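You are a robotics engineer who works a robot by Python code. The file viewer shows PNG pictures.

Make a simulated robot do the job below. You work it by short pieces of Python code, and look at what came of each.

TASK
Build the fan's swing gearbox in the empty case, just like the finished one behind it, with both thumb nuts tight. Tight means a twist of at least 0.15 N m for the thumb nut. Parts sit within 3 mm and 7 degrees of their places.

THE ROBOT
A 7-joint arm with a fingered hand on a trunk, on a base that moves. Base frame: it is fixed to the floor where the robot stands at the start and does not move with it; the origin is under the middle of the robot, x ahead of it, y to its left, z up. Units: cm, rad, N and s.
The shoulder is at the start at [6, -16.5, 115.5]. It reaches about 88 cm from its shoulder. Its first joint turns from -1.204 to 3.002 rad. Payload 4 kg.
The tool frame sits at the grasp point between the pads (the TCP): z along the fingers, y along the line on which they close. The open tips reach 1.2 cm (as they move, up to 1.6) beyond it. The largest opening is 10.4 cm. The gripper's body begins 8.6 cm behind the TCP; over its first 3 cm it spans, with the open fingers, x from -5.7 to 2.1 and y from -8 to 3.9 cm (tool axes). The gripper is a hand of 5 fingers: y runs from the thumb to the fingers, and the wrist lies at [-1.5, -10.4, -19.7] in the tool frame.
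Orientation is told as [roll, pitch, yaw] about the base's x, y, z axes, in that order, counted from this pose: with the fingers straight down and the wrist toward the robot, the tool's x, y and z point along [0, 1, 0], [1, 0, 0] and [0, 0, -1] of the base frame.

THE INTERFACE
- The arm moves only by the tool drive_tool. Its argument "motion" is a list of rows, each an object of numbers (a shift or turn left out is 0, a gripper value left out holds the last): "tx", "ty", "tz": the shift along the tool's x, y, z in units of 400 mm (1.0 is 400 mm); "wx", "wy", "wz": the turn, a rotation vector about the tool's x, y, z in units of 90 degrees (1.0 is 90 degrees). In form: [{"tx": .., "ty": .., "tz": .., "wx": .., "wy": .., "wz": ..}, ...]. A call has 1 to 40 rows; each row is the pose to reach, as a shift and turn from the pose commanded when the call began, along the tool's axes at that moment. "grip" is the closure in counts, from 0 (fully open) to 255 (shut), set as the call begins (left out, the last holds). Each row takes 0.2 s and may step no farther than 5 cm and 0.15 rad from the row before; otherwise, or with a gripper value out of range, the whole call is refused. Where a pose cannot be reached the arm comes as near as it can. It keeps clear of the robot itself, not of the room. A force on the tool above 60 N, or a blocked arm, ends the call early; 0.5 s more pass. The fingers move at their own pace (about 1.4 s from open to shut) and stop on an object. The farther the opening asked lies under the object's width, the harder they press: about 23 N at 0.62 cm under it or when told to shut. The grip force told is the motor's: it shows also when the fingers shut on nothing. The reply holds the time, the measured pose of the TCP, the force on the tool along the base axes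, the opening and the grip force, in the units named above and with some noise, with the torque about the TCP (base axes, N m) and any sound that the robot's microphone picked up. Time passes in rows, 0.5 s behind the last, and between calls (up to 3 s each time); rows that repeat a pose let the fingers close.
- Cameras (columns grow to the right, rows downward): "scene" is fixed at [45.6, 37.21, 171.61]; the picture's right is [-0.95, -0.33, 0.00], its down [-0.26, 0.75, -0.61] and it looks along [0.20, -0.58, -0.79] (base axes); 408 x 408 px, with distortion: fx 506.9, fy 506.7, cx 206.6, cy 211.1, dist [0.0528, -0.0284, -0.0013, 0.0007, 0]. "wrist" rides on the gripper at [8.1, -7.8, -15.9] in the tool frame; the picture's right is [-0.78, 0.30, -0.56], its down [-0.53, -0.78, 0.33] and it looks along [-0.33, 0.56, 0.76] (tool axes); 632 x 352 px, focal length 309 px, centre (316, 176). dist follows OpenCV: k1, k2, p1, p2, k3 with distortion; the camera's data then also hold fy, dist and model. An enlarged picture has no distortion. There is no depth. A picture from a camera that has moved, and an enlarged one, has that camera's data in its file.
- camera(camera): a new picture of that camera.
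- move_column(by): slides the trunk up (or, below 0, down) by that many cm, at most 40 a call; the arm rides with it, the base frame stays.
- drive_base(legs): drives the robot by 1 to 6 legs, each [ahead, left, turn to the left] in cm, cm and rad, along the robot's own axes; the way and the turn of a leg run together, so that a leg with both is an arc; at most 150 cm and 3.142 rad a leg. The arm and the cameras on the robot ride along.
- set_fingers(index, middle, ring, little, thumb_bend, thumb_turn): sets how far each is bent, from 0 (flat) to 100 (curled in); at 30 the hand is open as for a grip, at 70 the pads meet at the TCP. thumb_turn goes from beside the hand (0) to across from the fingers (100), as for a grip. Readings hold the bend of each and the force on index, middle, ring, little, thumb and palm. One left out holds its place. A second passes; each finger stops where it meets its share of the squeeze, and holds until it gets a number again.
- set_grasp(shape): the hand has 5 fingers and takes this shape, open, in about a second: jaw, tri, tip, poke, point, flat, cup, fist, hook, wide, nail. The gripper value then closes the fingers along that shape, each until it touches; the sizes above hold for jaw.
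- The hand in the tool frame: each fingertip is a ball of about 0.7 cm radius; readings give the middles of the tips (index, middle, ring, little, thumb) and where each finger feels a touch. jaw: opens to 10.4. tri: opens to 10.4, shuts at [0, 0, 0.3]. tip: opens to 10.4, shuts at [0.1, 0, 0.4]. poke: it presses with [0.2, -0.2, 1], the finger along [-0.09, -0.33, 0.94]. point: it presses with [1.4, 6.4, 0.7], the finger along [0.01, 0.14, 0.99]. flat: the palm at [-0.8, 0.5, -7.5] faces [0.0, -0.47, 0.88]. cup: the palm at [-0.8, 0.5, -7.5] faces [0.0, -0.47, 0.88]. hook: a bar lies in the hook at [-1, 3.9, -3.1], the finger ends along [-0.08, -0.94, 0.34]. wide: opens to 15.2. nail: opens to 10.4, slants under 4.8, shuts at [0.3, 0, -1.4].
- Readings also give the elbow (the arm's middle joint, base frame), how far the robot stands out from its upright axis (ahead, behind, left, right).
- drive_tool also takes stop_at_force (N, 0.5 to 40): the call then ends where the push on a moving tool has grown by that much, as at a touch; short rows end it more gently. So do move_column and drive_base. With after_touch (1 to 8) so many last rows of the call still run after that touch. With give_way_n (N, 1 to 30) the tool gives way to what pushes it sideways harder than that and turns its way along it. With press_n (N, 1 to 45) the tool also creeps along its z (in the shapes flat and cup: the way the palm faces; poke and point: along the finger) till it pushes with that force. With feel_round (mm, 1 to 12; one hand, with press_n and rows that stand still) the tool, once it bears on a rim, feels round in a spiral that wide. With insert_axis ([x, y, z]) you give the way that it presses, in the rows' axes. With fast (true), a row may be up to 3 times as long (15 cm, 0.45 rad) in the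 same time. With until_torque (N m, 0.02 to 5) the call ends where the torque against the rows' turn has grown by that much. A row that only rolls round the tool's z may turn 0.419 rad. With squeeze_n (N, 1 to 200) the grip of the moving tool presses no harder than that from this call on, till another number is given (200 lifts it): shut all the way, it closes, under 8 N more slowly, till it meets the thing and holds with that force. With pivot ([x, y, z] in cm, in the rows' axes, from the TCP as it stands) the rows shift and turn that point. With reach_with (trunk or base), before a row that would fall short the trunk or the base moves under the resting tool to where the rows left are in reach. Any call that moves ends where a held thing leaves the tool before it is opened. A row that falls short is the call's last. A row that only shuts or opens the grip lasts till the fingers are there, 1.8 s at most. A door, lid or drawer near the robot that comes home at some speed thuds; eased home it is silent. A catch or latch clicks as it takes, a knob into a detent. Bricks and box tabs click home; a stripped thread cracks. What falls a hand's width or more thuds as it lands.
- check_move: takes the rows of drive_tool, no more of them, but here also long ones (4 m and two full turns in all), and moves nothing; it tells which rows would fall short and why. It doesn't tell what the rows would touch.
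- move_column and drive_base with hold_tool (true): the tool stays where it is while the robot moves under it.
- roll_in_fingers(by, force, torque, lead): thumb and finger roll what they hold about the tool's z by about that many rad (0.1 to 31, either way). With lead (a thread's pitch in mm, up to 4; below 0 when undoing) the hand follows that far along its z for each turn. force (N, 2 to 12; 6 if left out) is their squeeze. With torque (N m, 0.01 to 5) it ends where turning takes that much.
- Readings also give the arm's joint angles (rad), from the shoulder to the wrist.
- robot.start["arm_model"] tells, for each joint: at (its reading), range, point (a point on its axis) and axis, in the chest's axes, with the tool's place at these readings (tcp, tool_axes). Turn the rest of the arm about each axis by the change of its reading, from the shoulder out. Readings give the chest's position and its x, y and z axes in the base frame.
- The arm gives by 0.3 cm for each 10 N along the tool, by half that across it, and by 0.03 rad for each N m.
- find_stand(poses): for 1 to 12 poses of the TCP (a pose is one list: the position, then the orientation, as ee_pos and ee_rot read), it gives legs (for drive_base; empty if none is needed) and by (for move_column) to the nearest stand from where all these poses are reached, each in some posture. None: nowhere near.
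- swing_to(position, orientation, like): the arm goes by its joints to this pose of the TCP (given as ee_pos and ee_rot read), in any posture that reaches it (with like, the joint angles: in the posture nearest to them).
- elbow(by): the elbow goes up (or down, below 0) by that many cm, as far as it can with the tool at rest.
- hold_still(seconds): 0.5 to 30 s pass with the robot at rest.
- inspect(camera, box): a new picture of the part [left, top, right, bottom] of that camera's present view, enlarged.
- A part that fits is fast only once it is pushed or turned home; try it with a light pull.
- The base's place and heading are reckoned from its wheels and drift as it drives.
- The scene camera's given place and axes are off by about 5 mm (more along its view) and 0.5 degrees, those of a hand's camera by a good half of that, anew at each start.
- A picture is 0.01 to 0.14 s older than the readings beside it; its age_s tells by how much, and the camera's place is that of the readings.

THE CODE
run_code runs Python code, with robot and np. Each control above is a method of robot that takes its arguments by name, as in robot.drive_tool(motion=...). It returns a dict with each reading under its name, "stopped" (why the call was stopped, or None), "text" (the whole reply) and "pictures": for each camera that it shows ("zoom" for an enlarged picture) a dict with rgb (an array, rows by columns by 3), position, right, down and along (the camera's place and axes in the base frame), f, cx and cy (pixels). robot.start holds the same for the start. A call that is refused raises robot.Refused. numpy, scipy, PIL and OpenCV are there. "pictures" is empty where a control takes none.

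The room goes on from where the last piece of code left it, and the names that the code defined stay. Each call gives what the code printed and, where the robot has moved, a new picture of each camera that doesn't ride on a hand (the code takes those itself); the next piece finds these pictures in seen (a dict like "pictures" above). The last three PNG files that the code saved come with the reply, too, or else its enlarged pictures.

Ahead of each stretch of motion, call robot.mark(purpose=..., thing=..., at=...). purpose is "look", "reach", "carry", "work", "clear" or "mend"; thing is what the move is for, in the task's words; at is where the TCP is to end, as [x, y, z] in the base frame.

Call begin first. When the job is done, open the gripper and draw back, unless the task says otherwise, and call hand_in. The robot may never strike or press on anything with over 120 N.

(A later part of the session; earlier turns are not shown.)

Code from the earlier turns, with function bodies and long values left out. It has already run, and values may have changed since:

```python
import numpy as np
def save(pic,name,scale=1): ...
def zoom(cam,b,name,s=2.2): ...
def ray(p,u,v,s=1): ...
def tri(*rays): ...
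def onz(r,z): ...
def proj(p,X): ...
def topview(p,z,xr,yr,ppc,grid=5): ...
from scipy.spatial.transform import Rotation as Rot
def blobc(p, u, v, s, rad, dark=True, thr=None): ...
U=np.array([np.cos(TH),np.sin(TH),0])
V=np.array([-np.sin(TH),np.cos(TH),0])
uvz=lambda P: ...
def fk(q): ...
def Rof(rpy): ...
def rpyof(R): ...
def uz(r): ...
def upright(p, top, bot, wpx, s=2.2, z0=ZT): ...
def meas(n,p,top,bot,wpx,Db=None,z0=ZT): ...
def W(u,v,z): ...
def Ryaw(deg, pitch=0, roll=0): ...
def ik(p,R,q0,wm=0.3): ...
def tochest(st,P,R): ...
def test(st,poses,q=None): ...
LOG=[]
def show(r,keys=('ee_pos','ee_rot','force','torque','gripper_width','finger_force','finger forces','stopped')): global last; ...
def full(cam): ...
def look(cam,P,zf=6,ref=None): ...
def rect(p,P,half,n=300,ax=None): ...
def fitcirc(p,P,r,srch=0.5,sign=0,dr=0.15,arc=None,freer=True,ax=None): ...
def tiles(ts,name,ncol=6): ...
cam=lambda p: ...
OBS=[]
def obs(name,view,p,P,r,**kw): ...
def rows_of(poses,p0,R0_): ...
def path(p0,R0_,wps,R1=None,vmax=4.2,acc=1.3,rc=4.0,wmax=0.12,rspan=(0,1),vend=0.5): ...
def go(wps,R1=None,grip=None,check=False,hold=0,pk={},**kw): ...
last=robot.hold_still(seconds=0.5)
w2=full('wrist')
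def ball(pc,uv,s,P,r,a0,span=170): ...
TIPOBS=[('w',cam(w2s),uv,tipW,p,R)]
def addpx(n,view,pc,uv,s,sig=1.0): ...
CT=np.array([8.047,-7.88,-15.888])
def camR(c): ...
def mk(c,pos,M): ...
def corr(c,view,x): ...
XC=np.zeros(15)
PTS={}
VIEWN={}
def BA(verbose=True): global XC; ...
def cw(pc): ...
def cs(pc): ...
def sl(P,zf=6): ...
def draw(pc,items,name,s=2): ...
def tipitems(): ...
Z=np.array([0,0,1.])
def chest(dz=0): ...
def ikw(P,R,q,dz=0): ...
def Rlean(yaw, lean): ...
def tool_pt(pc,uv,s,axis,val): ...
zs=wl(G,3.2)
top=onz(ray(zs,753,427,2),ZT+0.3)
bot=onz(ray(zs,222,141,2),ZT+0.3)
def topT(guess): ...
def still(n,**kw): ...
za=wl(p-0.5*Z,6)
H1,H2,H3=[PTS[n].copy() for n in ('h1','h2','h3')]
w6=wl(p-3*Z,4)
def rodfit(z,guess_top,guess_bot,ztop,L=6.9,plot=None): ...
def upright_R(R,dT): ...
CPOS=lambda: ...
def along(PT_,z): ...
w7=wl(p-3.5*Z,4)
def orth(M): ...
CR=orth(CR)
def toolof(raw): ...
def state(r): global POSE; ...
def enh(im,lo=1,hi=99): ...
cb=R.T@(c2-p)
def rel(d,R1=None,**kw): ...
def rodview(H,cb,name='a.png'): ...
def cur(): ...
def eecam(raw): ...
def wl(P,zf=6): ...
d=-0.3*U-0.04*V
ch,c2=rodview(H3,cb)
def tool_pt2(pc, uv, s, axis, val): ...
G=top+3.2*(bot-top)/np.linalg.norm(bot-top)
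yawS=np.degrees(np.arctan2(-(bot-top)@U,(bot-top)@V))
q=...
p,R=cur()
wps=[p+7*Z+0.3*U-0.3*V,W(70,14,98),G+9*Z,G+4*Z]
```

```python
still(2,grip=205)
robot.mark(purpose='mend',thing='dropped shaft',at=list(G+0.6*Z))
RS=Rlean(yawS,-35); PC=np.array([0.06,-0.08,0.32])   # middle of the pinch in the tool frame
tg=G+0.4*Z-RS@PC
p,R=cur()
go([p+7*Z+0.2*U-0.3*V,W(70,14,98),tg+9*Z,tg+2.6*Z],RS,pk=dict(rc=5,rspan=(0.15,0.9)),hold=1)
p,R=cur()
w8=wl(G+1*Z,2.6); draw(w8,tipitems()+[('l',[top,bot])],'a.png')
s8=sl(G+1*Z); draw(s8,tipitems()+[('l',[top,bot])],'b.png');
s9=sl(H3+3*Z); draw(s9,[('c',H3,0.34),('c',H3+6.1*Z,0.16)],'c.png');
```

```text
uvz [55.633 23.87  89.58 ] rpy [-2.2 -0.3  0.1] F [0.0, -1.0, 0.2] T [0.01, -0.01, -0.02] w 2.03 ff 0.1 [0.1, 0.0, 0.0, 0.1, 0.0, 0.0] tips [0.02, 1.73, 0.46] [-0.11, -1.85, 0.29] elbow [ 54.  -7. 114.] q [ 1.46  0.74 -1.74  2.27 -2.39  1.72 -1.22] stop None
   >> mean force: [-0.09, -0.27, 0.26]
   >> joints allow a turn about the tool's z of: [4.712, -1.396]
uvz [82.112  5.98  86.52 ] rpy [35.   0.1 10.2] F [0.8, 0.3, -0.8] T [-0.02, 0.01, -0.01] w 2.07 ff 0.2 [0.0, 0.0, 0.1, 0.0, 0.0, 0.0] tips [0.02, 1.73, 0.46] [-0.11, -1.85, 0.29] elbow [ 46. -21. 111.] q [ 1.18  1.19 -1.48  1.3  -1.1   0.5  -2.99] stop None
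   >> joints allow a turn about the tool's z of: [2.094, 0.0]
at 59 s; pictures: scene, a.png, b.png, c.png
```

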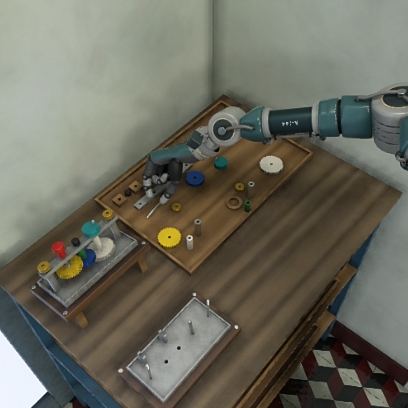

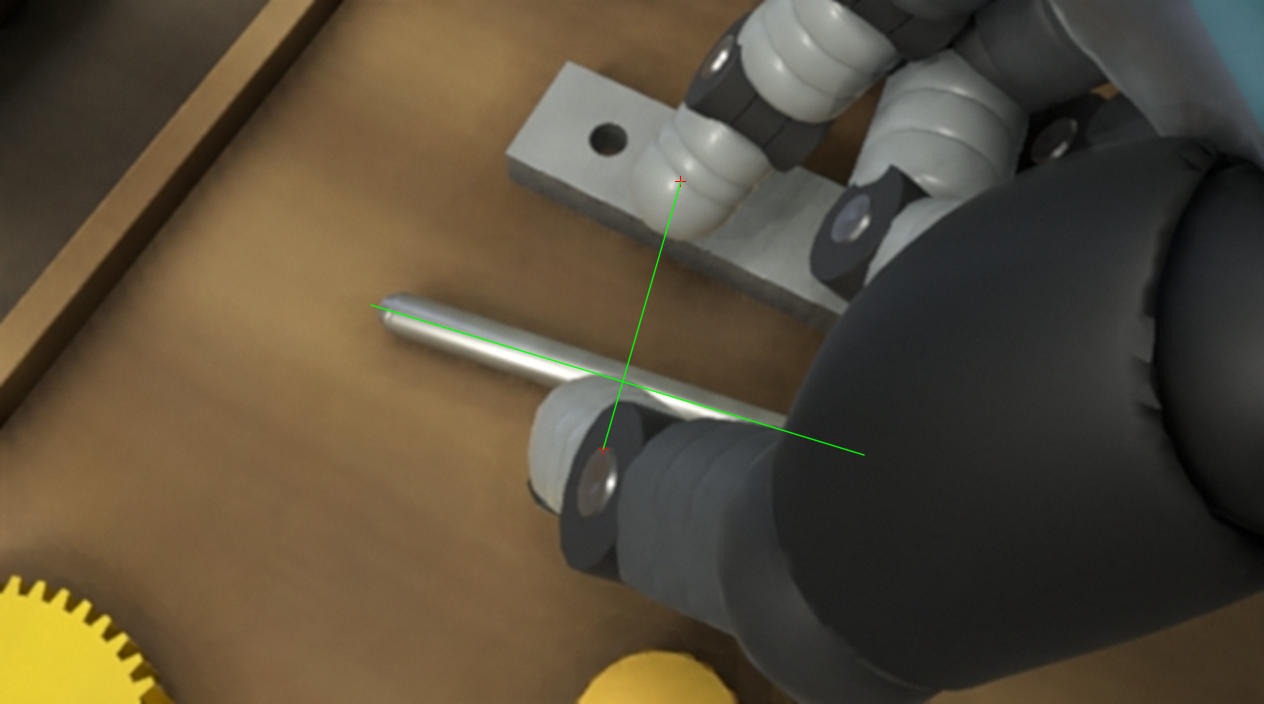

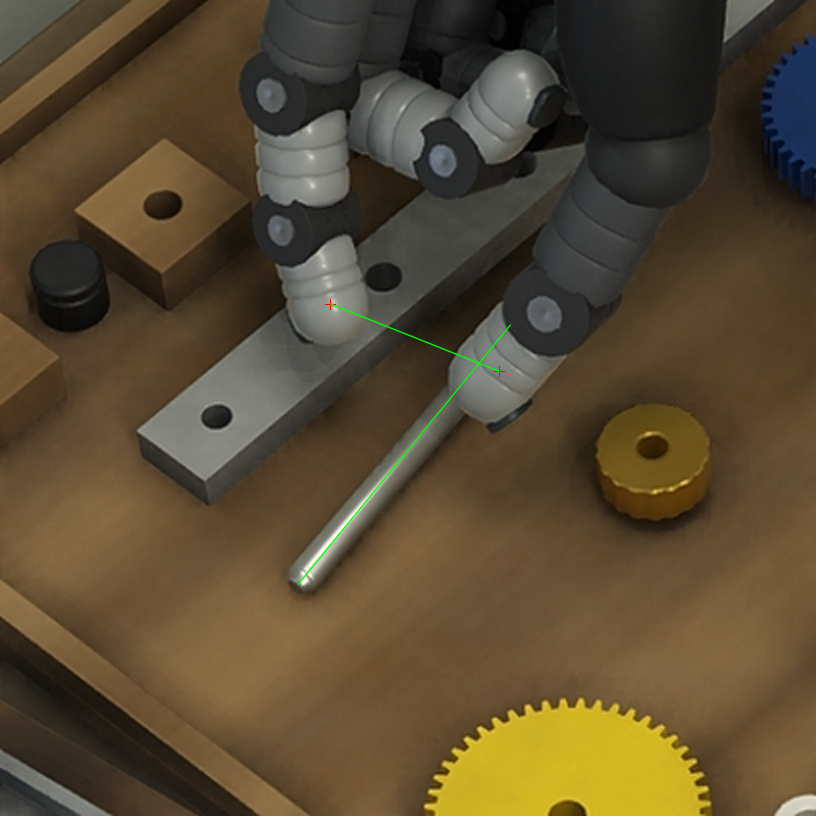

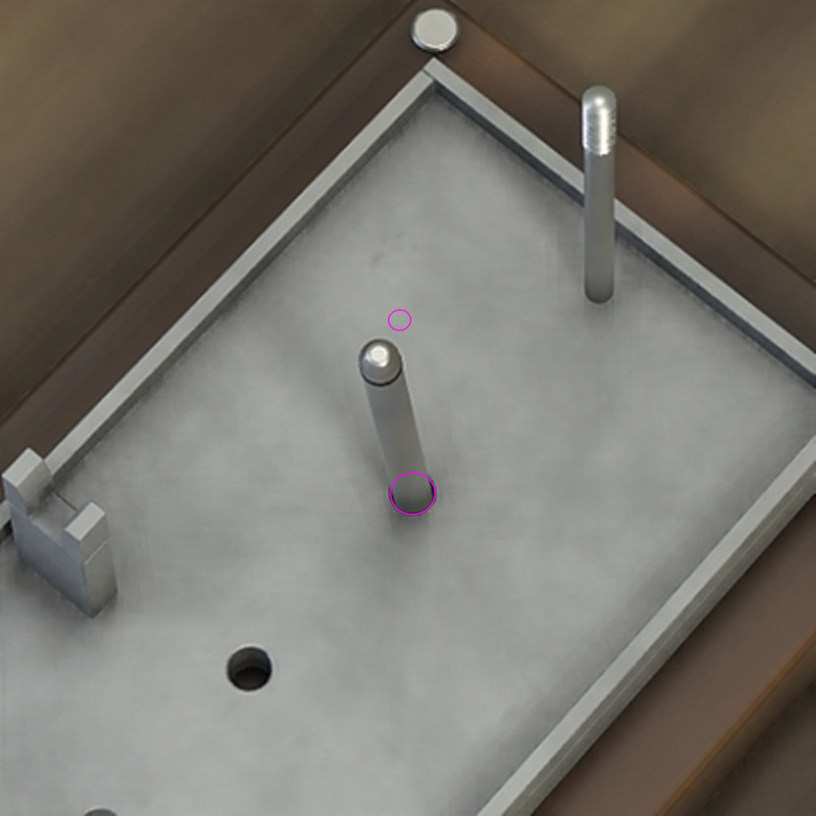

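```python
ts=[]
z=wl(PTS['b0']); ts.append(obs('b0','w8',z['raw'],PTS['b0'],0.28,sign=1,srch=0.4))
p,R=cur(); print('cam-ee',R.T@(toolof(z['raw'])[0]-p))
tipW=p+R@np.array(last['fingertips'][0]); zt=wl(tipW); st_=look('scene',tipW)
u0=proj(zt,tipW); uv,t=ball(zt['raw'],u0,1,tipW,0.65,125); ts.append(t); TIPOBS.append(('w',cam(zt['ee']),uv,tipW,p,R))
u0=proj(cs(st_),tipW); uv,t=ball(st_,u0,1,tipW,0.65,85); ts.append(t); TIPOBS.append(('S',cam(st_),uv,tipW,p,R))
zn=wl(W(78.3,4,83.86)); ts.append(obs('nutA','w8',zn['raw'],W(78.2,4,83.86),0.28,sign=1,srch=0.4))
sn=look('scene',W(78.3,4,83.86)); ts.append(obs('nutA','S',sn,onz(ray(sn,*proj(cs(sn),W(78.26,4,83.86))),83.86),0.28,sign=1,srch=0.3))
tiles(ts,'a.png')
print([(i,l['t']) for i,l in enumerate(LOG)])
```

```text
w8 b0       [84.983  8.372 83.762] r 0.288 e 0.001
cam-ee [ 0.094  0.066 -0.039]
ball 0.6853847946112526 0.007898823275467481 [322.786 184.66 ]
ball 0.7028209357051877 0.009129978434118668 [211.117 194.114]
w8 nutA     [78.085  3.95  83.86 ] r 0.328 e 0.007
S nutA     [78.472  3.509 83.86 ] r 0.283 e 0.005
[(0, 10.4), (1, 15.4), (2, 16.6), (3, 18.2), (4, 21.8), (5, 22.7), (6, 25.9), (7, 27.5), (8, 28.4), (9, 37.6), (10, 38.5), (11, 39.1), (12, 40.9), (13, 42.9), (14, 44.2), (15, 48.5), (16, 49.0), (17, 49.9), (18, 52.0), (19, 54.3), (20, 55.6), (21, 59.3)]
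at 59 s; pictures: a.png
```

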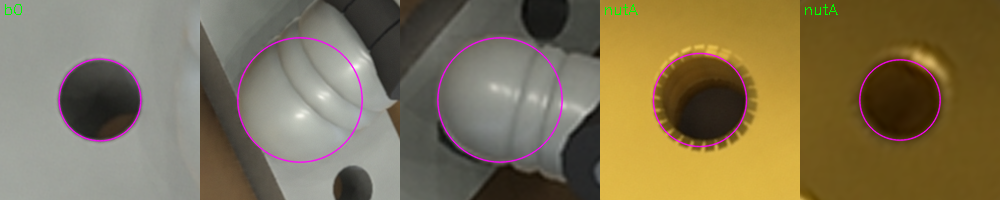

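```python
OBS[:]=[o for o in OBS if o[0]!='nutA']
OBS.append(('h3','w7',cam(w7),None)); OBS.pop()
VL={'w1':0,'w2':1,'w3':4,'w4':6,'w5':8,'w8':21}
def eeof(i): return np.array(LOG[i]['ee_pos']),Rof(LOG[i]['ee_rot'])
for v,i in VL.items():
    c=[o[2] for o in OBS if o[1]==v][0]; p_,R_=eeof(i); pc_,Rc_=toolof(c); print(v,'cam-ee',uvz(pc_-p_),np.degrees(Rot.from_matrix(Rc_@R_.T).as_rotvec()))
OBSraw=list(OBS); X0=XC.copy(); P0={k:v.copy() for k,v in PTS.items()}
# tip observations live in the tool frame
TIPOBS[:]=[(v,(mk(c,p_+R_@CT,R_@CR) if v=='w' else c),uv,X,p_,R_) for v,c,uv,X,p_,R_ in TIPOBS]
print('--- camera poses'); BA(False); print({n:uvz(PTS[n]) for n in ('b0','h1','h3')}); print({k:np.round(v[:3],3) for k,v in VIEWN.items()})
def toee(o):
    if o[1] not in VL: return o
    p_,R_=eeof(VL[o[1]]); return (o[0],o[1],mk(o[2],p_+R_@CT,R_@CR))+tuple(o[3:])
OBS[:]=[toee(o) for o in OBSraw]
print('--- ee poses'); BA(True); print({k:np.round(v[:3],3) for k,v in VIEWN.items()})
```

```text
w1 cam-ee [-0.148 -0.146  0.063] [-0.003  0.054  0.07 ]
w2 cam-ee [-0.  0. -0.] [-0. -0.  0.]
w3 cam-ee [-0.203  0.25  -0.098] [0.028 0.088 0.148]
w4 cam-ee [ 0.076 -0.007  0.042] [ 0.008  0.023 -0.07 ]
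w5 cam-ee [-0.038  0.084 -0.015] [-0.017 -0.021  0.068]
w8 cam-ee [0.056 0.066 0.085] [0.074 0.11  0.12 ]
--- camera poses
cost 12.726548259203398 
scene [-1.191  0.044  0.689  0.007 -0.009  0.005] 
wrist [-0.031 -0.105  0.457  0.001  0.    -0.005] +- [0.055 0.056 0.09  0.002 0.002 0.002] 
w0 [-0.044  0.04   0.002]
{'b0': array([85.211,  8.513, 83.571]), 'h1': array([55.62 , 30.99 , 84.457]), 'h3': array([55.634, 23.987, 84.457])}
{'w1': array([-0.001,  0.002, -0.001]), 'w2': array([ 0.   ,  0.013, -0.002]), 'w3': array([ 0.006, -0.003,  0.005]), 'w4': array([-0.01 , -0.005,  0.002]), 'w5': array([ 0.012, -0.018,  0.005]), 'w8': array([-0.01 ,  0.006, -0.005])}
--- ee poses
cost 21.146069716668574 
scene [-0.182 -0.244  0.744  0.008  0.001  0.004] 
wrist [-0.073 -0.161  0.488 -0.002  0.001 -0.01 ] +- [0.066 0.061 0.089 0.002 0.003 0.002] 
w0 [ 0.204  0.07  -0.001]
b0 [85.152  8.458 83.548] [0.047 0.049 0.064]
b1 [85.15   4.057 83.55 ] [0.044 0.049 0.064]
b2 [85.156  0.356 83.55 ] [0.043 0.05  0.064]
b3 [85.152 -2.942 83.549] [0.049 0.053 0.064]
b4 [85.148 -6.841 83.549] [0.051 0.055 0.065]
blacktop [89.724  7.875 83.703] [0.054 0.091 0.156]
brBL [86.054  9.666 83.548] [0.054 0.056 0.065]
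h1 [55.747 30.837 84.527] [0.059 0.082 0.105]
h2 [55.758 27.539 84.526] [0.057 0.084 0.105]
h3 [55.764 23.84  84.526] [0.055 0.086 0.105]
rvBL [60.919 37.066 83.879] [0.072 0.083 0.111]
rvBR [61.008 17.457 83.879] [0.054 0.089 0.112]
rvFL [50.533 37.035 83.878] [0.064 0.087 0.11 ]
rvFR [50.612 17.413 83.879] [0.054 0.1   0.112]
sh0hole [89.32  10.722 83.939] [0.052 0.057 0.1  ]
traycorner [93.772 14.214 83.574] [0.101 0.107 0.207]
[('tip', 'w', array([ 0.07, -0.05])), ('tip', 'S', array([-0.04, -0.11])), ('tip', 'w', array([0.03, 0.05])), ('tip', 'S', array([-0.01,  0.06])), ('tip', 'w', array([-0.04, -0.05])), ('tip', 'S', array([0.03, 0.01]))]
{'w1': array([-0.004, -0.011, -0.001]), 'w2': array([-0.011,  0.007, -0.009]), 'w3': array([ 0.006,  0.034, -0.005]), 'w4': array([ 0.004, -0.045,  0.009]), 'w5': array([ 0.002, -0.002, -0.001]), 'w8': array([0.005, 0.007, 0.003])}
at 59 s; pictures: none, as the robot has not moved
```

```python
ZT=PTS['b0'][2]-0.8
H1,H2,H3=[PTS[n].copy() for n in ('h1','h2','h3')]
w8=cw(w8['ee']); zs2=cw(mk(zs,*(lambda pr:(pr[0]+pr[1]@CT,pr[1]@CR))(eeof(6))))
top=onz(ray(zs2,753,427,2),ZT+0.3); bot=onz(ray(zs2,222,141,2),ZT+0.3); print(uvz(top),uvz(bot))
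bot8=onz(ray(w8,381,311,2),ZT+0.3); mid8=onz(ray(w8,700,405,2),ZT+0.3); print(uvz(bot8),uvz(mid8))
SD=(bot8-mid8)/np.linalg.norm(bot8-mid8); print(np.degrees(np.arctan2(-SD@U,SD@V)))
SD=(bot-top)/np.linalg.norm(bot-top); G=bot8-3.95*SD; yh=np.cross(SD,Z); print(uvz(G),yh@U)
p,R=cur()
tg=G+0.4*Z-R@PC-0.22*yh; print(uvz(tg),uvz(p))
go([tg+1.1*Z],R,grip=222,pk=dict(vmax=0.6,acc=0.3,vend=0.25),hold=3)
p,R=cur(); print('index',uvz(p+R@np.array(last['fingertips'][0])),'thumb',uvz(p+R@np.array(last['fingertips'][4])))
w9=wl(G+0.5*Z,3.5); draw(w9,tipitems()+[('l',[G-3.1*SD,G+3.95*SD])],'a.png')
s9=sl(G+1*Z); draw(s9,tipitems()+[('l',[G-3.1*SD,G+3.95*SD])],'b.png');
```

```text
[82.761  3.148 83.048] [81.473 10.073 83.048]
[81.518 10.021 83.048] [82.406  5.509 83.048]
11.134982334211731
[82.241  6.138 83.048] 0.983118509082007
[82.145  5.883 83.676] [82.112  5.98  86.52 ]
uvz [82.324  6.042 84.75 ] rpy [35.   0.1 10.2] F [0.2, -0.5, -0.9] T [0.01, -0.02, 0.03] w 1.25 ff 0.0 [0.1, 0.0, 0.0, 0.0, 0.0, 0.0] tips [0.04, 1.35, 0.35] [-0.02, -1.51, 0.37] elbow [ 46. -20. 109.] q [ 1.    1.16 -1.25  1.26 -1.19  0.54 -2.99] stop None
   >> mean force: [0.54, 0.45, 0.13]
   >> joints allow a turn about the tool's z of: [2.094, 0.0]
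index [83.611  6.51  84.485] thumb [80.803  5.968 84.437]
at 61 s; pictures: scene, a.png, b.png
```

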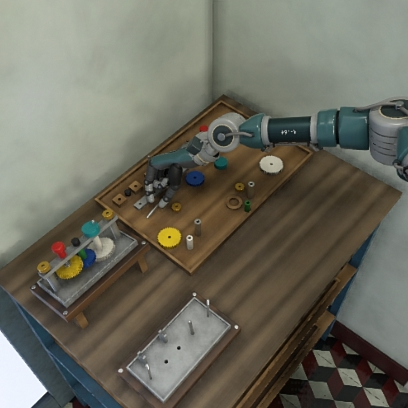

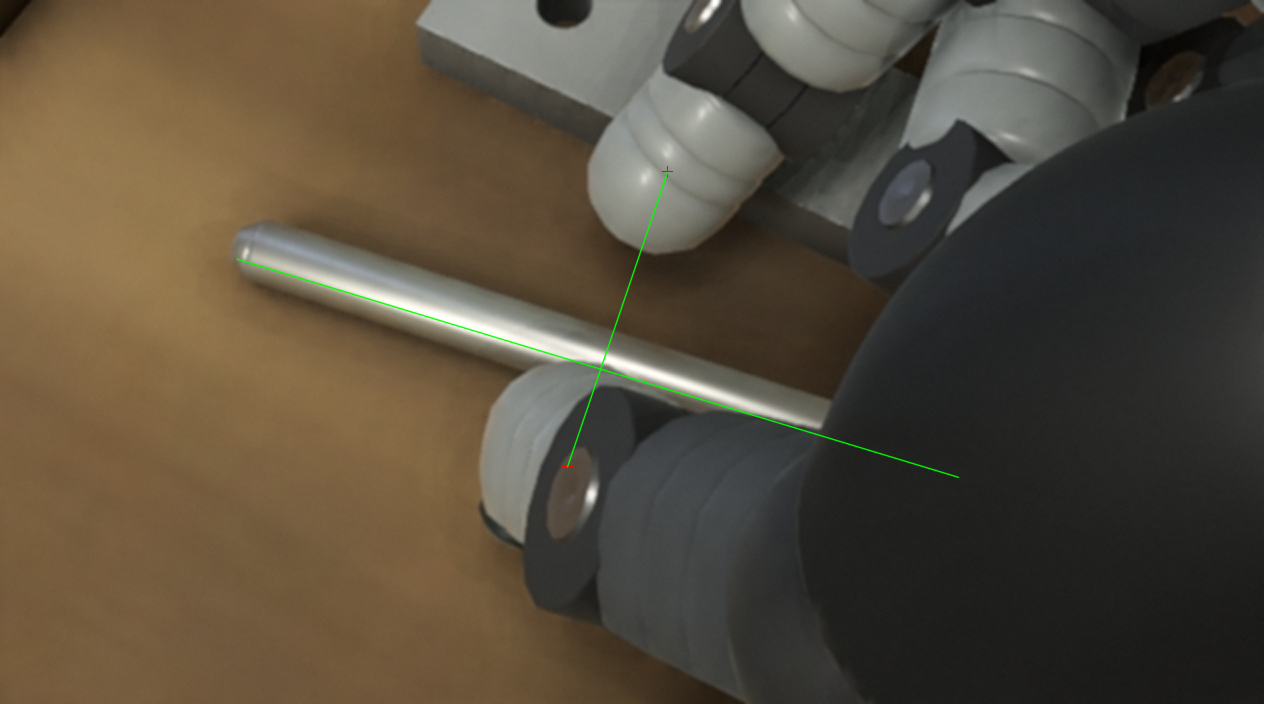

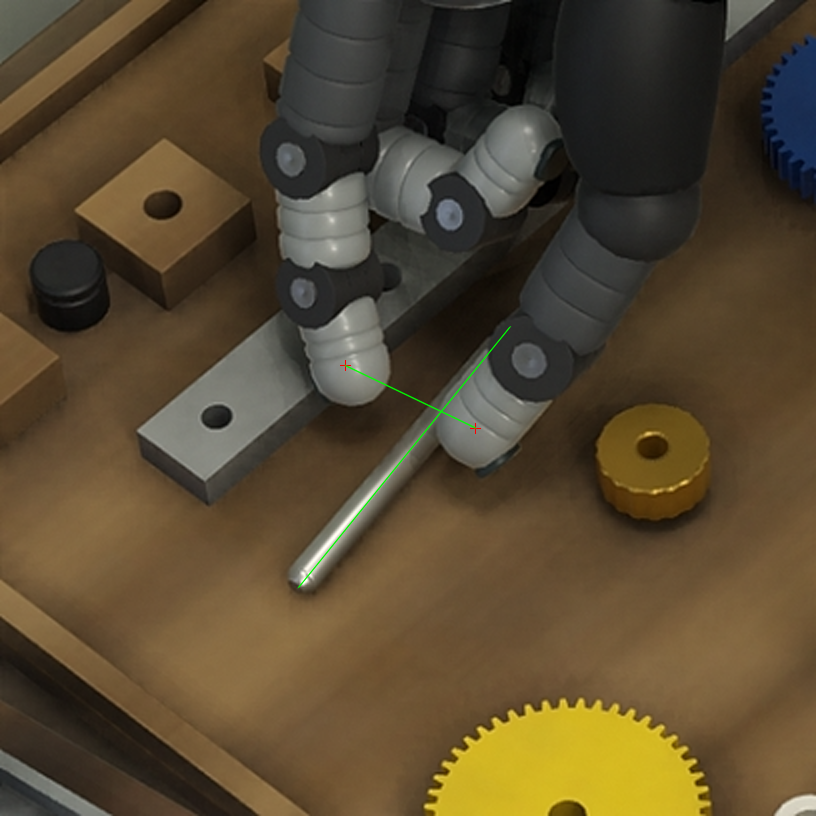

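```python
p,R=cur(); d=-0.3*yh
go([p+d-0.3*Z,p+d-1.4*Z],R,pk=dict(vmax=0.2,acc=0.3,vend=0.2,rc=0.1),stop_at_force=2)
p,R=cur(); print('index',uvz(p+R@np.array(last['fingertips'][0])),'thumb',uvz(p+R@np.array(last['fingertips'][4])),'floor',ZT)
w9=wl(G+0.5*Z,3.5); draw(w9,tipitems()+[('l',[G-3.1*SD,G+3.95*SD])],'a.png')
s9=sl(G+1*Z); draw(s9,tipitems()+[('l',[G-3.1*SD,G+3.95*SD])],'b.png');
```

```text
uvz [82.027  6.033 84.   ] rpy [35.   0.2 10.2] F [-0.3, 0.2, 0.1] T [0.01, 0.01, 0.02] w 1.45 ff 0.1 [0.1, 0.1, 0.0, 0.1, 0.2, 0.1] tips [0.04, 1.35, 0.35] [0.02, -1.36, 0.27] elbow [ 45. -20. 108.] q [ 0.89  1.14 -1.12  1.26 -1.25  0.56 -2.98] stop stopped in row 6: the force on the tool changed by as much as was asked; the commanded pose now lies on the row's line, as far along as the tool got
   >> joints allow a turn about the tool's z of: [2.094, 0.0]
   >> stopped in row 6: the force on the tool changed by as much as was asked; the commanded pose now lies on the row's line, as far along as the tool got
index [83.314  6.5   83.732] thumb [80.657  5.961 83.794] floor 82.74843085336968
at 63 s; pictures: scene, a.png, b.png
```

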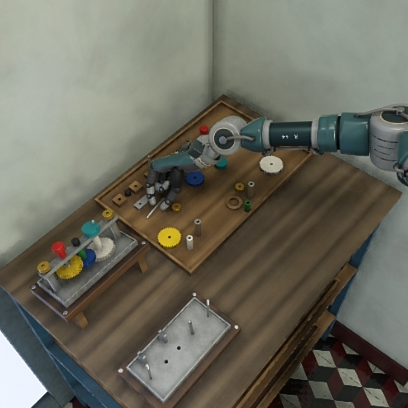

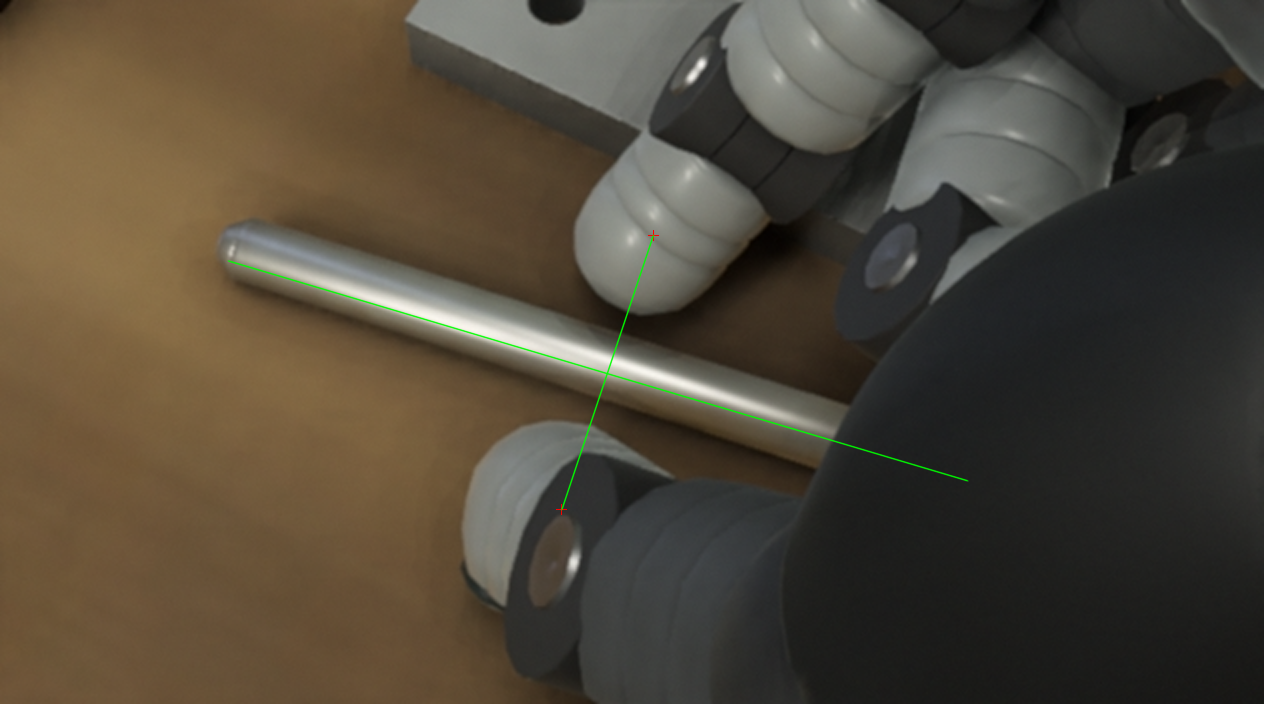

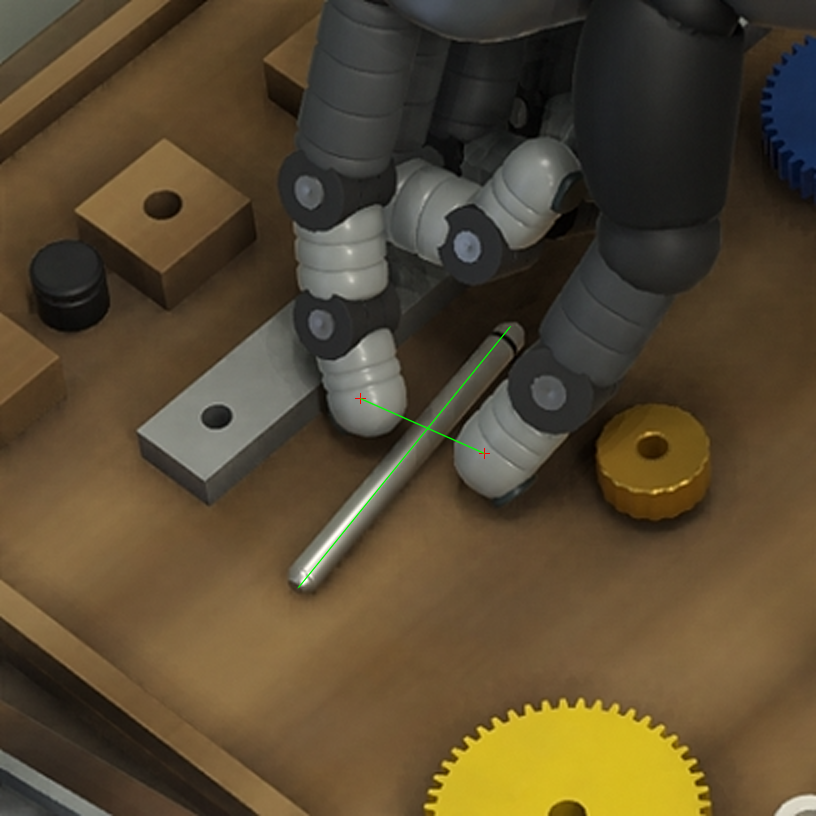

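```python
p,R=cur()
go([p+0.25*yh-0.3*Z],R,pk=dict(vmax=0.25,acc=0.3,vend=0.2),grip=255,squeeze_n=3,hold=4)
p,R=cur(); print('index',uvz(p+R@np.array(last['fingertips'][0])),'thumb',uvz(p+R@np.array(last['fingertips'][4])),'floor',ZT)
def touches(): 
    p,R=cur(); return [None if t is None else uvz(p+R@np.array(t)) for t in last.get('touch',[])]
print(last.get('touch'))
w9=wl(G+0.5*Z,3.5); draw(w9,tipitems()+[('l',[G-3.1*SD,G+3.95*SD])],'a.png')
s9=sl(G+1*Z); draw(s9,tipitems()+[('l',[G-3.1*SD,G+3.95*SD])],'b.png');
```

```text
uvz [82.399  5.932 83.98 ] rpy [35.1  0.1 10.2] F [-1.2, -0.2, 4.5] T [0.01, 0.01, 0.01] w 0.0 ff 3.2 [3.0, 0.1, 0.0, 0.1, 4.1, 0.0] tips [0.18, 0.21, 0.29] [0.16, -0.82, 0.29] elbow [ 45. -20. 107.] q [ 0.87  1.12 -1.08  1.24 -1.26  0.58 -2.99] stop None
   >> mean force: [-1.8, -0.41, 4.78]
   >> touch: [[0.01, -0.11, 0.6], -, -, -, [-0.18, -0.62, 0.84]]
   >> joints allow a turn about the tool's z of: [2.094, 0.0]
index [82.551  6.278 83.846] thumb [81.54   6.081 83.836] floor 82.74843085336968
[[0.01, -0.11, 0.6], None, None, None, [-0.18, -0.62, 0.84]]
at 64 s; pictures: scene, a.png, b.png
```

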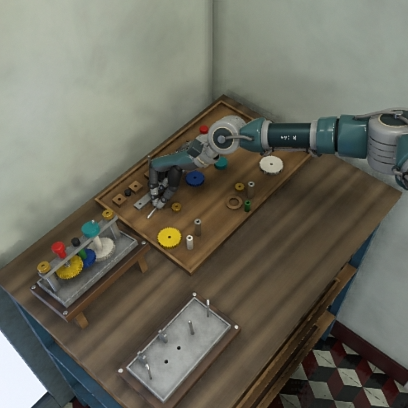

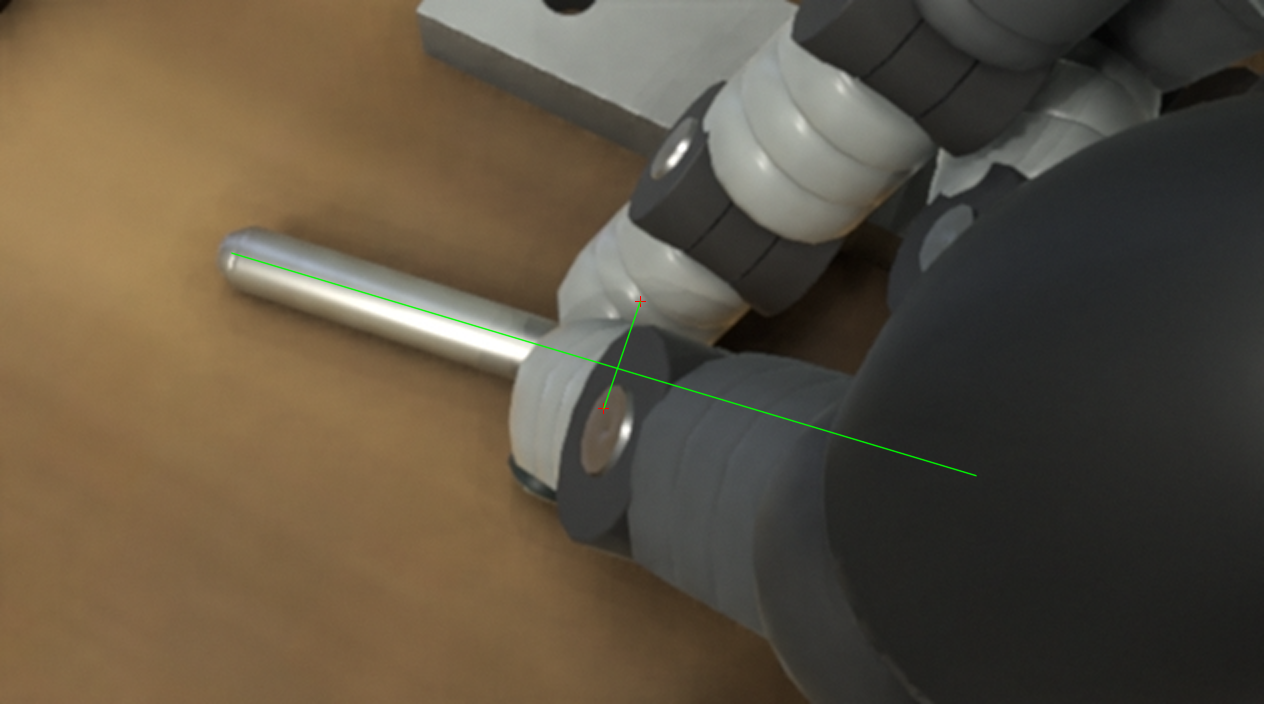

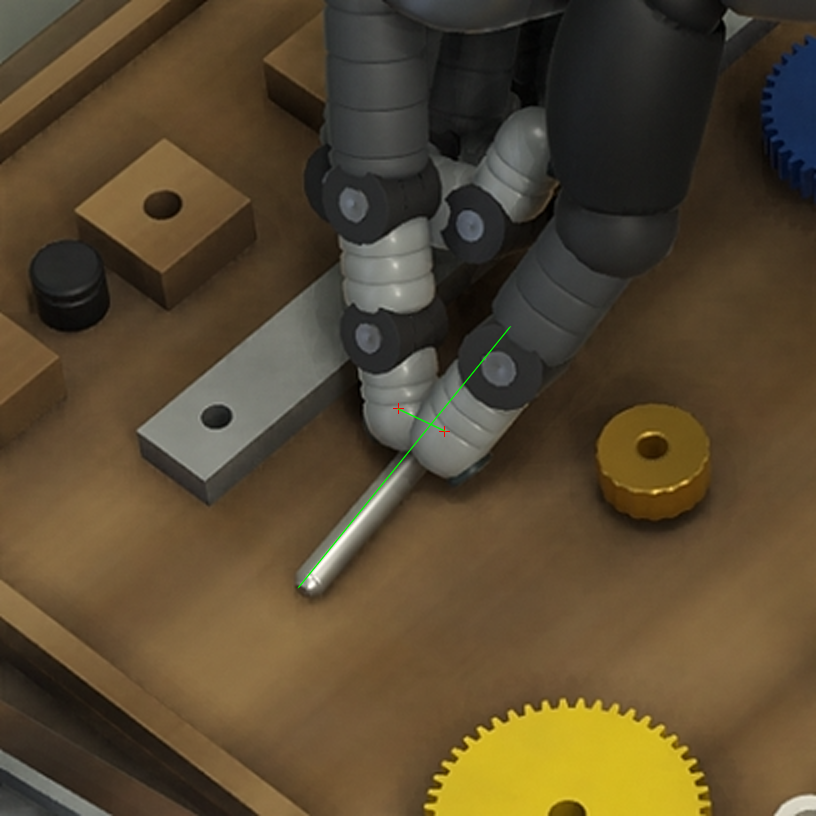

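```python
p,R=cur()
go([p-1.3*U+2.4*V],R,pk=dict(vmax=0.5,acc=0.2,vend=0.2))
p,R=cur()
w9=wl(p-0.5*Z,3.0); draw(w9,tipitems(),'a.png')
s9=sl(p); draw(s9,tipitems(),'b.png');
q0_=np.array([1.52,0.54,-1.66,2.14,-2.26,1.76,-1.19])
for dz in (-12,-6,0,8):
  for yaw in (40,50,60):
    q=q0_.copy(); best=None
    for ln in (20,40,55,65,70,75,80,85,90):
        Rr=Rlean(yaw,ln); q,e,el=ikw(H2+5*Z-Rr@np.array([0.25,0,-0.85]),Rr,q,dz)
        if e<0.05: best=(ln,np.round(q,2),np.round(el))
    print(dz,yaw,best)
print(last['chest position'])
```

```text
uvz [81.169  8.264 84.07 ] rpy [35.1 -0.2 10. ] F [1.1, -3.4, 5.6] T [-0.01, -0.02, 0.03] w 0.0 ff 2.9 [8.3, 0.1, 0.1, 0.1, 0.0, 0.0] tips [0.18, 0.21, 0.29] [0.08, -0.74, 0.24] elbow [ 45. -20. 108.] q [ 0.89  1.13 -1.12  1.34 -1.37  0.53 -2.84] stop None
   >> touch: [[-0.05, 0.0, 0.73], -, -, -, -]
   >> joints allow a turn about the tool's z of: [2.094, 0.0]
-12 40 (90, array([ 2.08, -0.28, -2.45,  2.04, -2.02,  1.98, -1.84]), array([ 45.,  23., 119.]))
-12 50 (90, array([ 2.1 , -0.25, -2.47,  2.17, -2.19,  1.96, -1.81]), array([ 45.,  22., 120.]))
-12 60 (90, array([ 2.1 , -0.22, -2.52,  2.28, -2.38,  1.96, -1.79]), array([ 46.,  21., 120.]))
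-6 40 (90, array([ 1.9 , -0.32, -2.54,  1.95, -2.06,  2.  , -1.77]), array([ 46.,  25., 120.]))
-6 50 (85, array([ 1.92, -0.23, -2.52,  2.1 , -2.27,  1.98, -1.75]), array([ 48.,  23., 121.]))
-6 60 (85, array([ 1.91, -0.18, -2.56,  2.21, -2.49,  1.99, -1.77]), array([ 49.,  21., 121.]))
0 40 (80, array([ 1.74, -0.22, -2.51,  1.9 , -2.2 ,  1.98, -1.72]), array([ 49.,  23., 121.]))
0 50 (80, array([ 1.75, -0.19, -2.55,  2.02, -2.38,  1.97, -1.71]), array([ 50.,  22., 121.]))
0 60 (75, array([ 1.78, -0.08, -2.56,  2.15, -2.61,  1.92, -1.74]), array([ 52.,  19., 122.]))
8 40 (75, array([ 1.51, -0.15, -2.52,  1.76, -2.38,  1.97, -1.71]), array([ 50.,  21., 122.]))
8 50 (75, array([ 1.52, -0.11, -2.56,  1.86, -2.57,  1.96, -1.74]), array([ 51.,  20., 122.]))
8 60 (75, array([ 1.48, -0.  , -2.56,  1.96, -2.85,  1.97, -1.85]), array([ 53.,  16., 120.]))
[15.64, 10.79, 117.04]
at 66 s; pictures: scene, a.png, b.png
```

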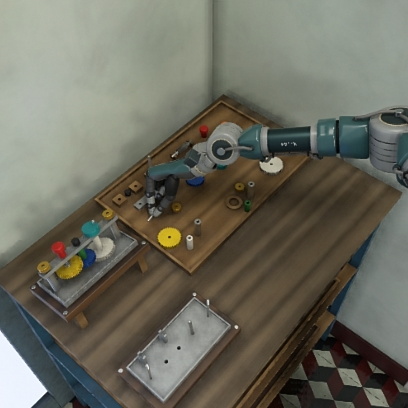

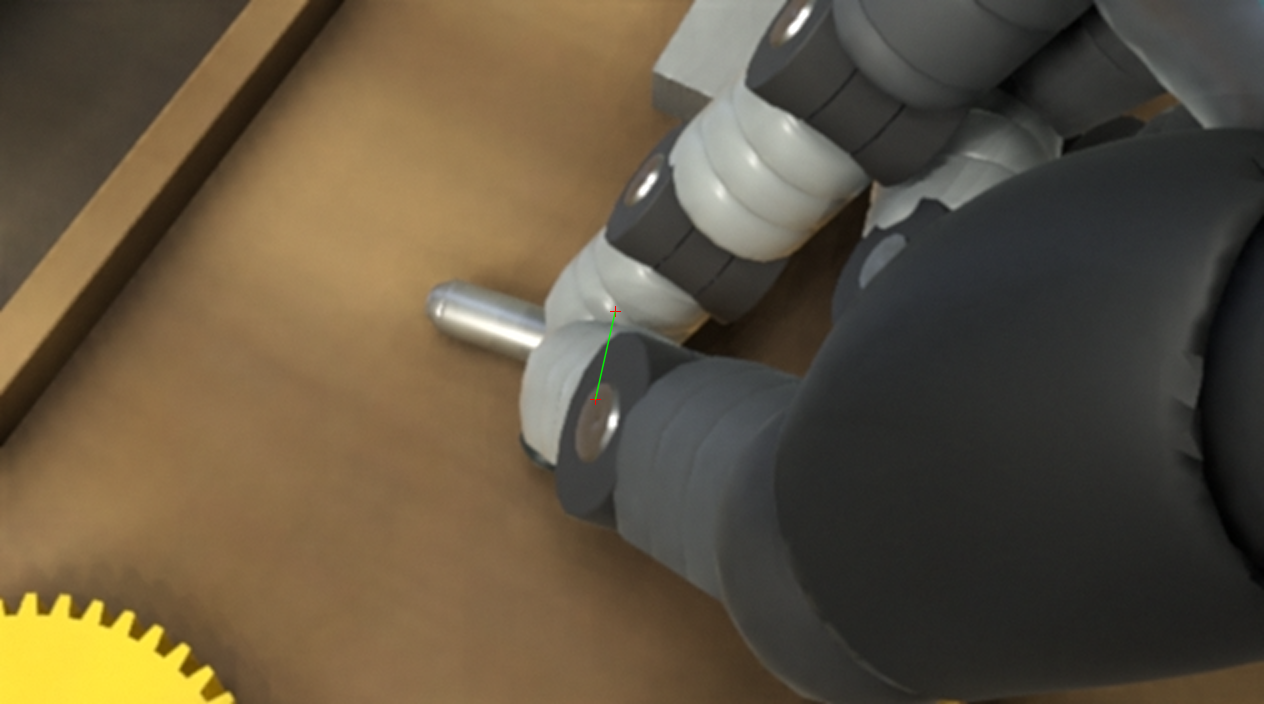

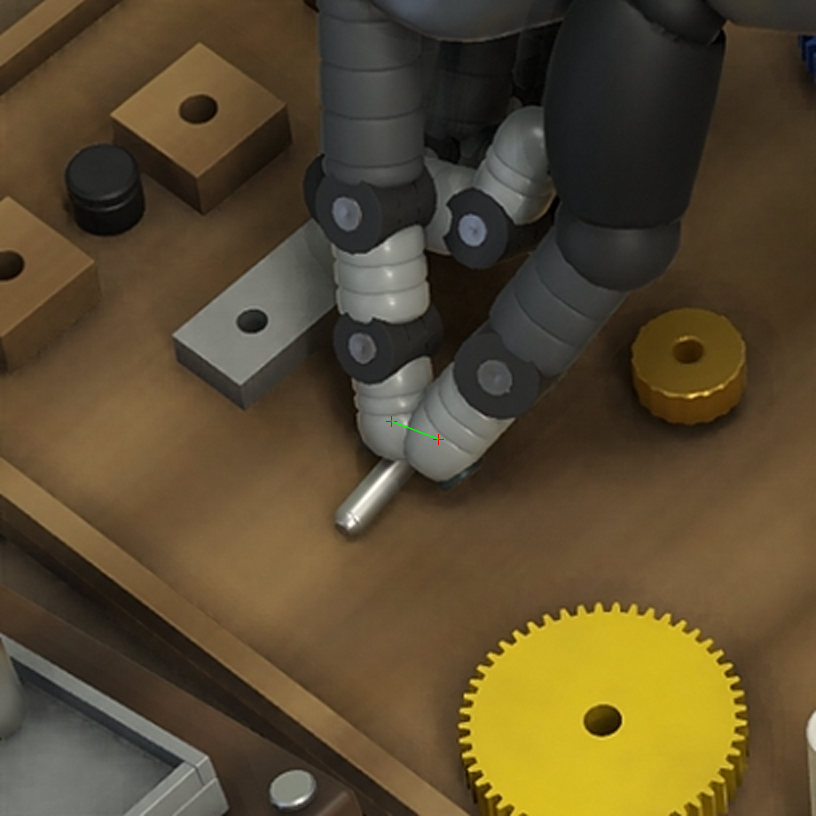

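```python
bot9=onz(ray(w9,430,306,2),83.2); print(uvz(bot9))
G=bot9-3.35*SD; p,R=cur()
RN=Ryaw(10); tg=G*[1,1,0]+86.6*Z-RN@np.array([0.22,0,0])
go([p+1.5*Z,tg],RN,pk=dict(vmax=1.5,acc=0.5,rc=1.5,rspan=(0.1,1)))
state(robot.set_grasp(shape='nail'))
p,R=cur()
w10=wl(G,3.0); draw(w10,tipitems()+[('l',[bot9,bot9-7.06*SD])],'a.png')
s10=sl(G); draw(s10,tipitems()+[('l',[bot9,bot9-7.06*SD])],'b.png');
```

```text
[80.757 10.538 83.2  ]
uvz [81.229  7.266 86.28 ] rpy [-0.2  0.4 10.3] F [0.0, -0.5, -0.1] T [0.0, 0.0, 0.01] w 0.0 ff 2.9 [0.1, 0.0, 0.0, 0.1, 0.0, 0.0] tips [0.18, 0.21, 0.29] [0.08, -0.74, 0.24] elbow [ 48. -18. 110.] q [ 1.15  1.08 -1.3   1.54 -2.22  0.98 -2.33] stop None
   >> joints allow a turn about the tool's z of: [2.269, -0.349]
uvz [81.269  7.164 86.3  ] rpy [-0.2  0.4 10.3] F [-0.4, 0.0, 0.6] T [0.02, 0.01, 0.01] w 9.48 ff 0.0 [0.0, 0.0, 0.0, 0.0, 0.1, 0.0] tips [0.03, 5.53, 0.25] [0.01, -5.61, 0.32] elbow [ 48. -18. 110.] q [ 1.15  1.08 -1.3   1.54 -2.22  0.97 -2.33] stop None
at 70 s; pictures: scene, a.png, b.png
```

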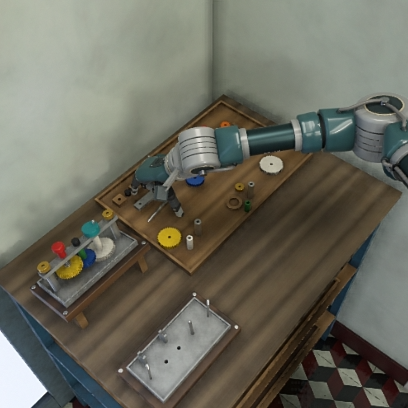

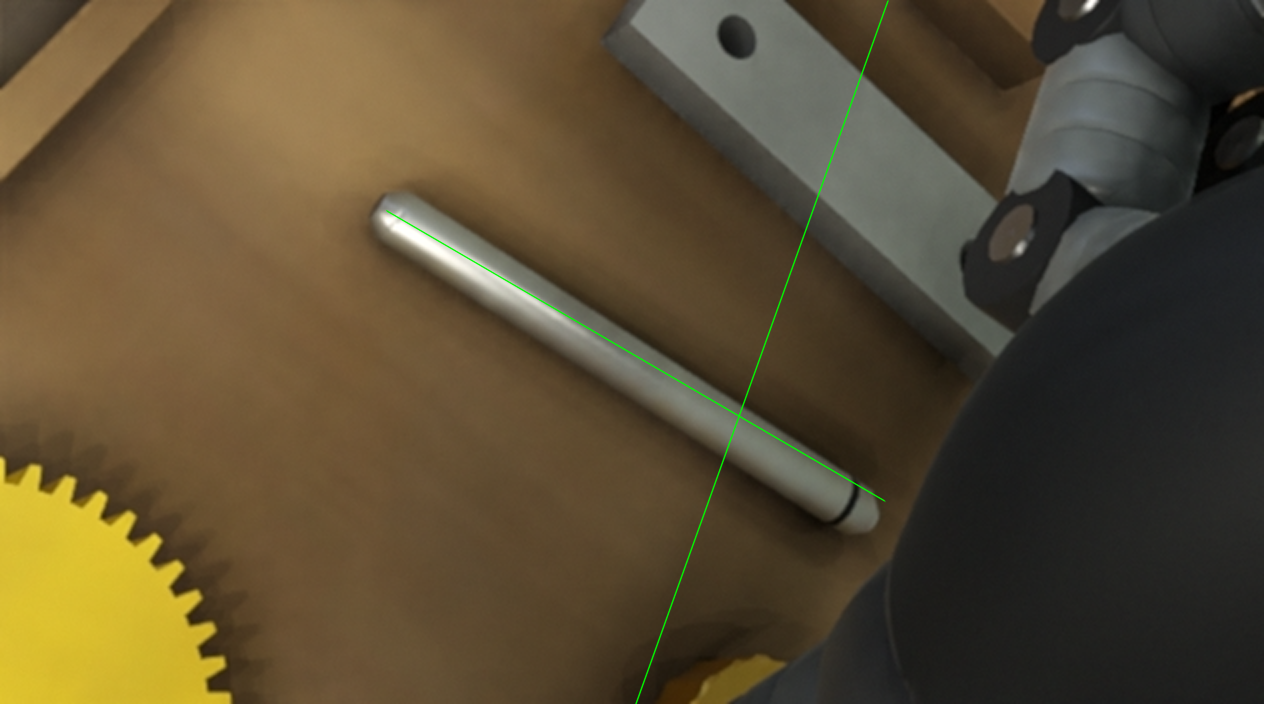

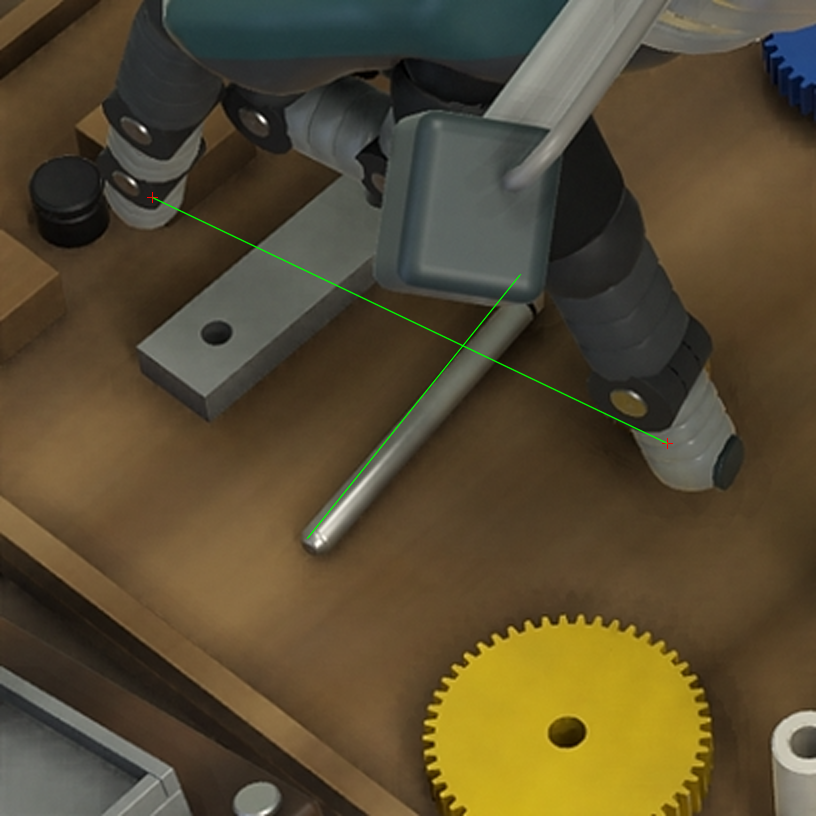

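```python
top=onz(ray(w10,874,520,2),83.15); bot=onz(ray(w10,380,210,2),83.15); SD=(bot-top)/np.linalg.norm(bot-top)
yawS=np.degrees(np.arctan2(-SD@U,SD@V)); G=top+3.55*SD; print(uvz(top),uvz(bot),np.linalg.norm(bot-top),yawS,uvz(G))
RN=Ryaw(yawS); tg=G*[1,1,0]+83.4*Z-RN@np.array([0.22,0,0])
go([tg+1.5*Z,tg],RN,grip=214,pk=dict(vmax=0.45,acc=0.3,vend=0.25,rc=0.5),hold=2)
p,R=cur(); print('index',uvz(p+R@np.array(last['fingertips'][0])),'thumb',uvz(p+R@np.array(last['fingertips'][4])))
w11=wl(G,3.5); draw(w11,tipitems()+[('l',[top,bot])],'a.png')
s11=sl(G); draw(s11,tipitems()+[('l',[top,bot])],'b.png');
```

```text
[81.791  3.579 83.15 ] [80.736 10.581 83.15 ] 7.081824781525918 8.562292262275305 [81.262  7.089 83.15 ]
uvz [81.245  6.843 83.42 ] rpy [-0.2 -0.1  8.7] F [1.1, 0.7, -0.6] T [0.0, -0.04, 0.02] w 1.85 ff 0.0 [0.1, 0.1, 0.1, 0.0, 0.0, 0.0] tips [0.32, 1.53, -1.41] [0.18, -1.78, -1.5] elbow [ 48. -17. 109.] q [ 1.1   1.06 -1.32  1.52 -2.28  0.93 -2.27] stop None
   >> mean force: [-0.07, -0.18, -0.17]
   >> joints allow a turn about the tool's z of: [2.269, -0.349]
index [82.707  7.395 84.831] thumb [79.457  6.755 84.918]
at 72 s; pictures: scene, a.png, b.png
```

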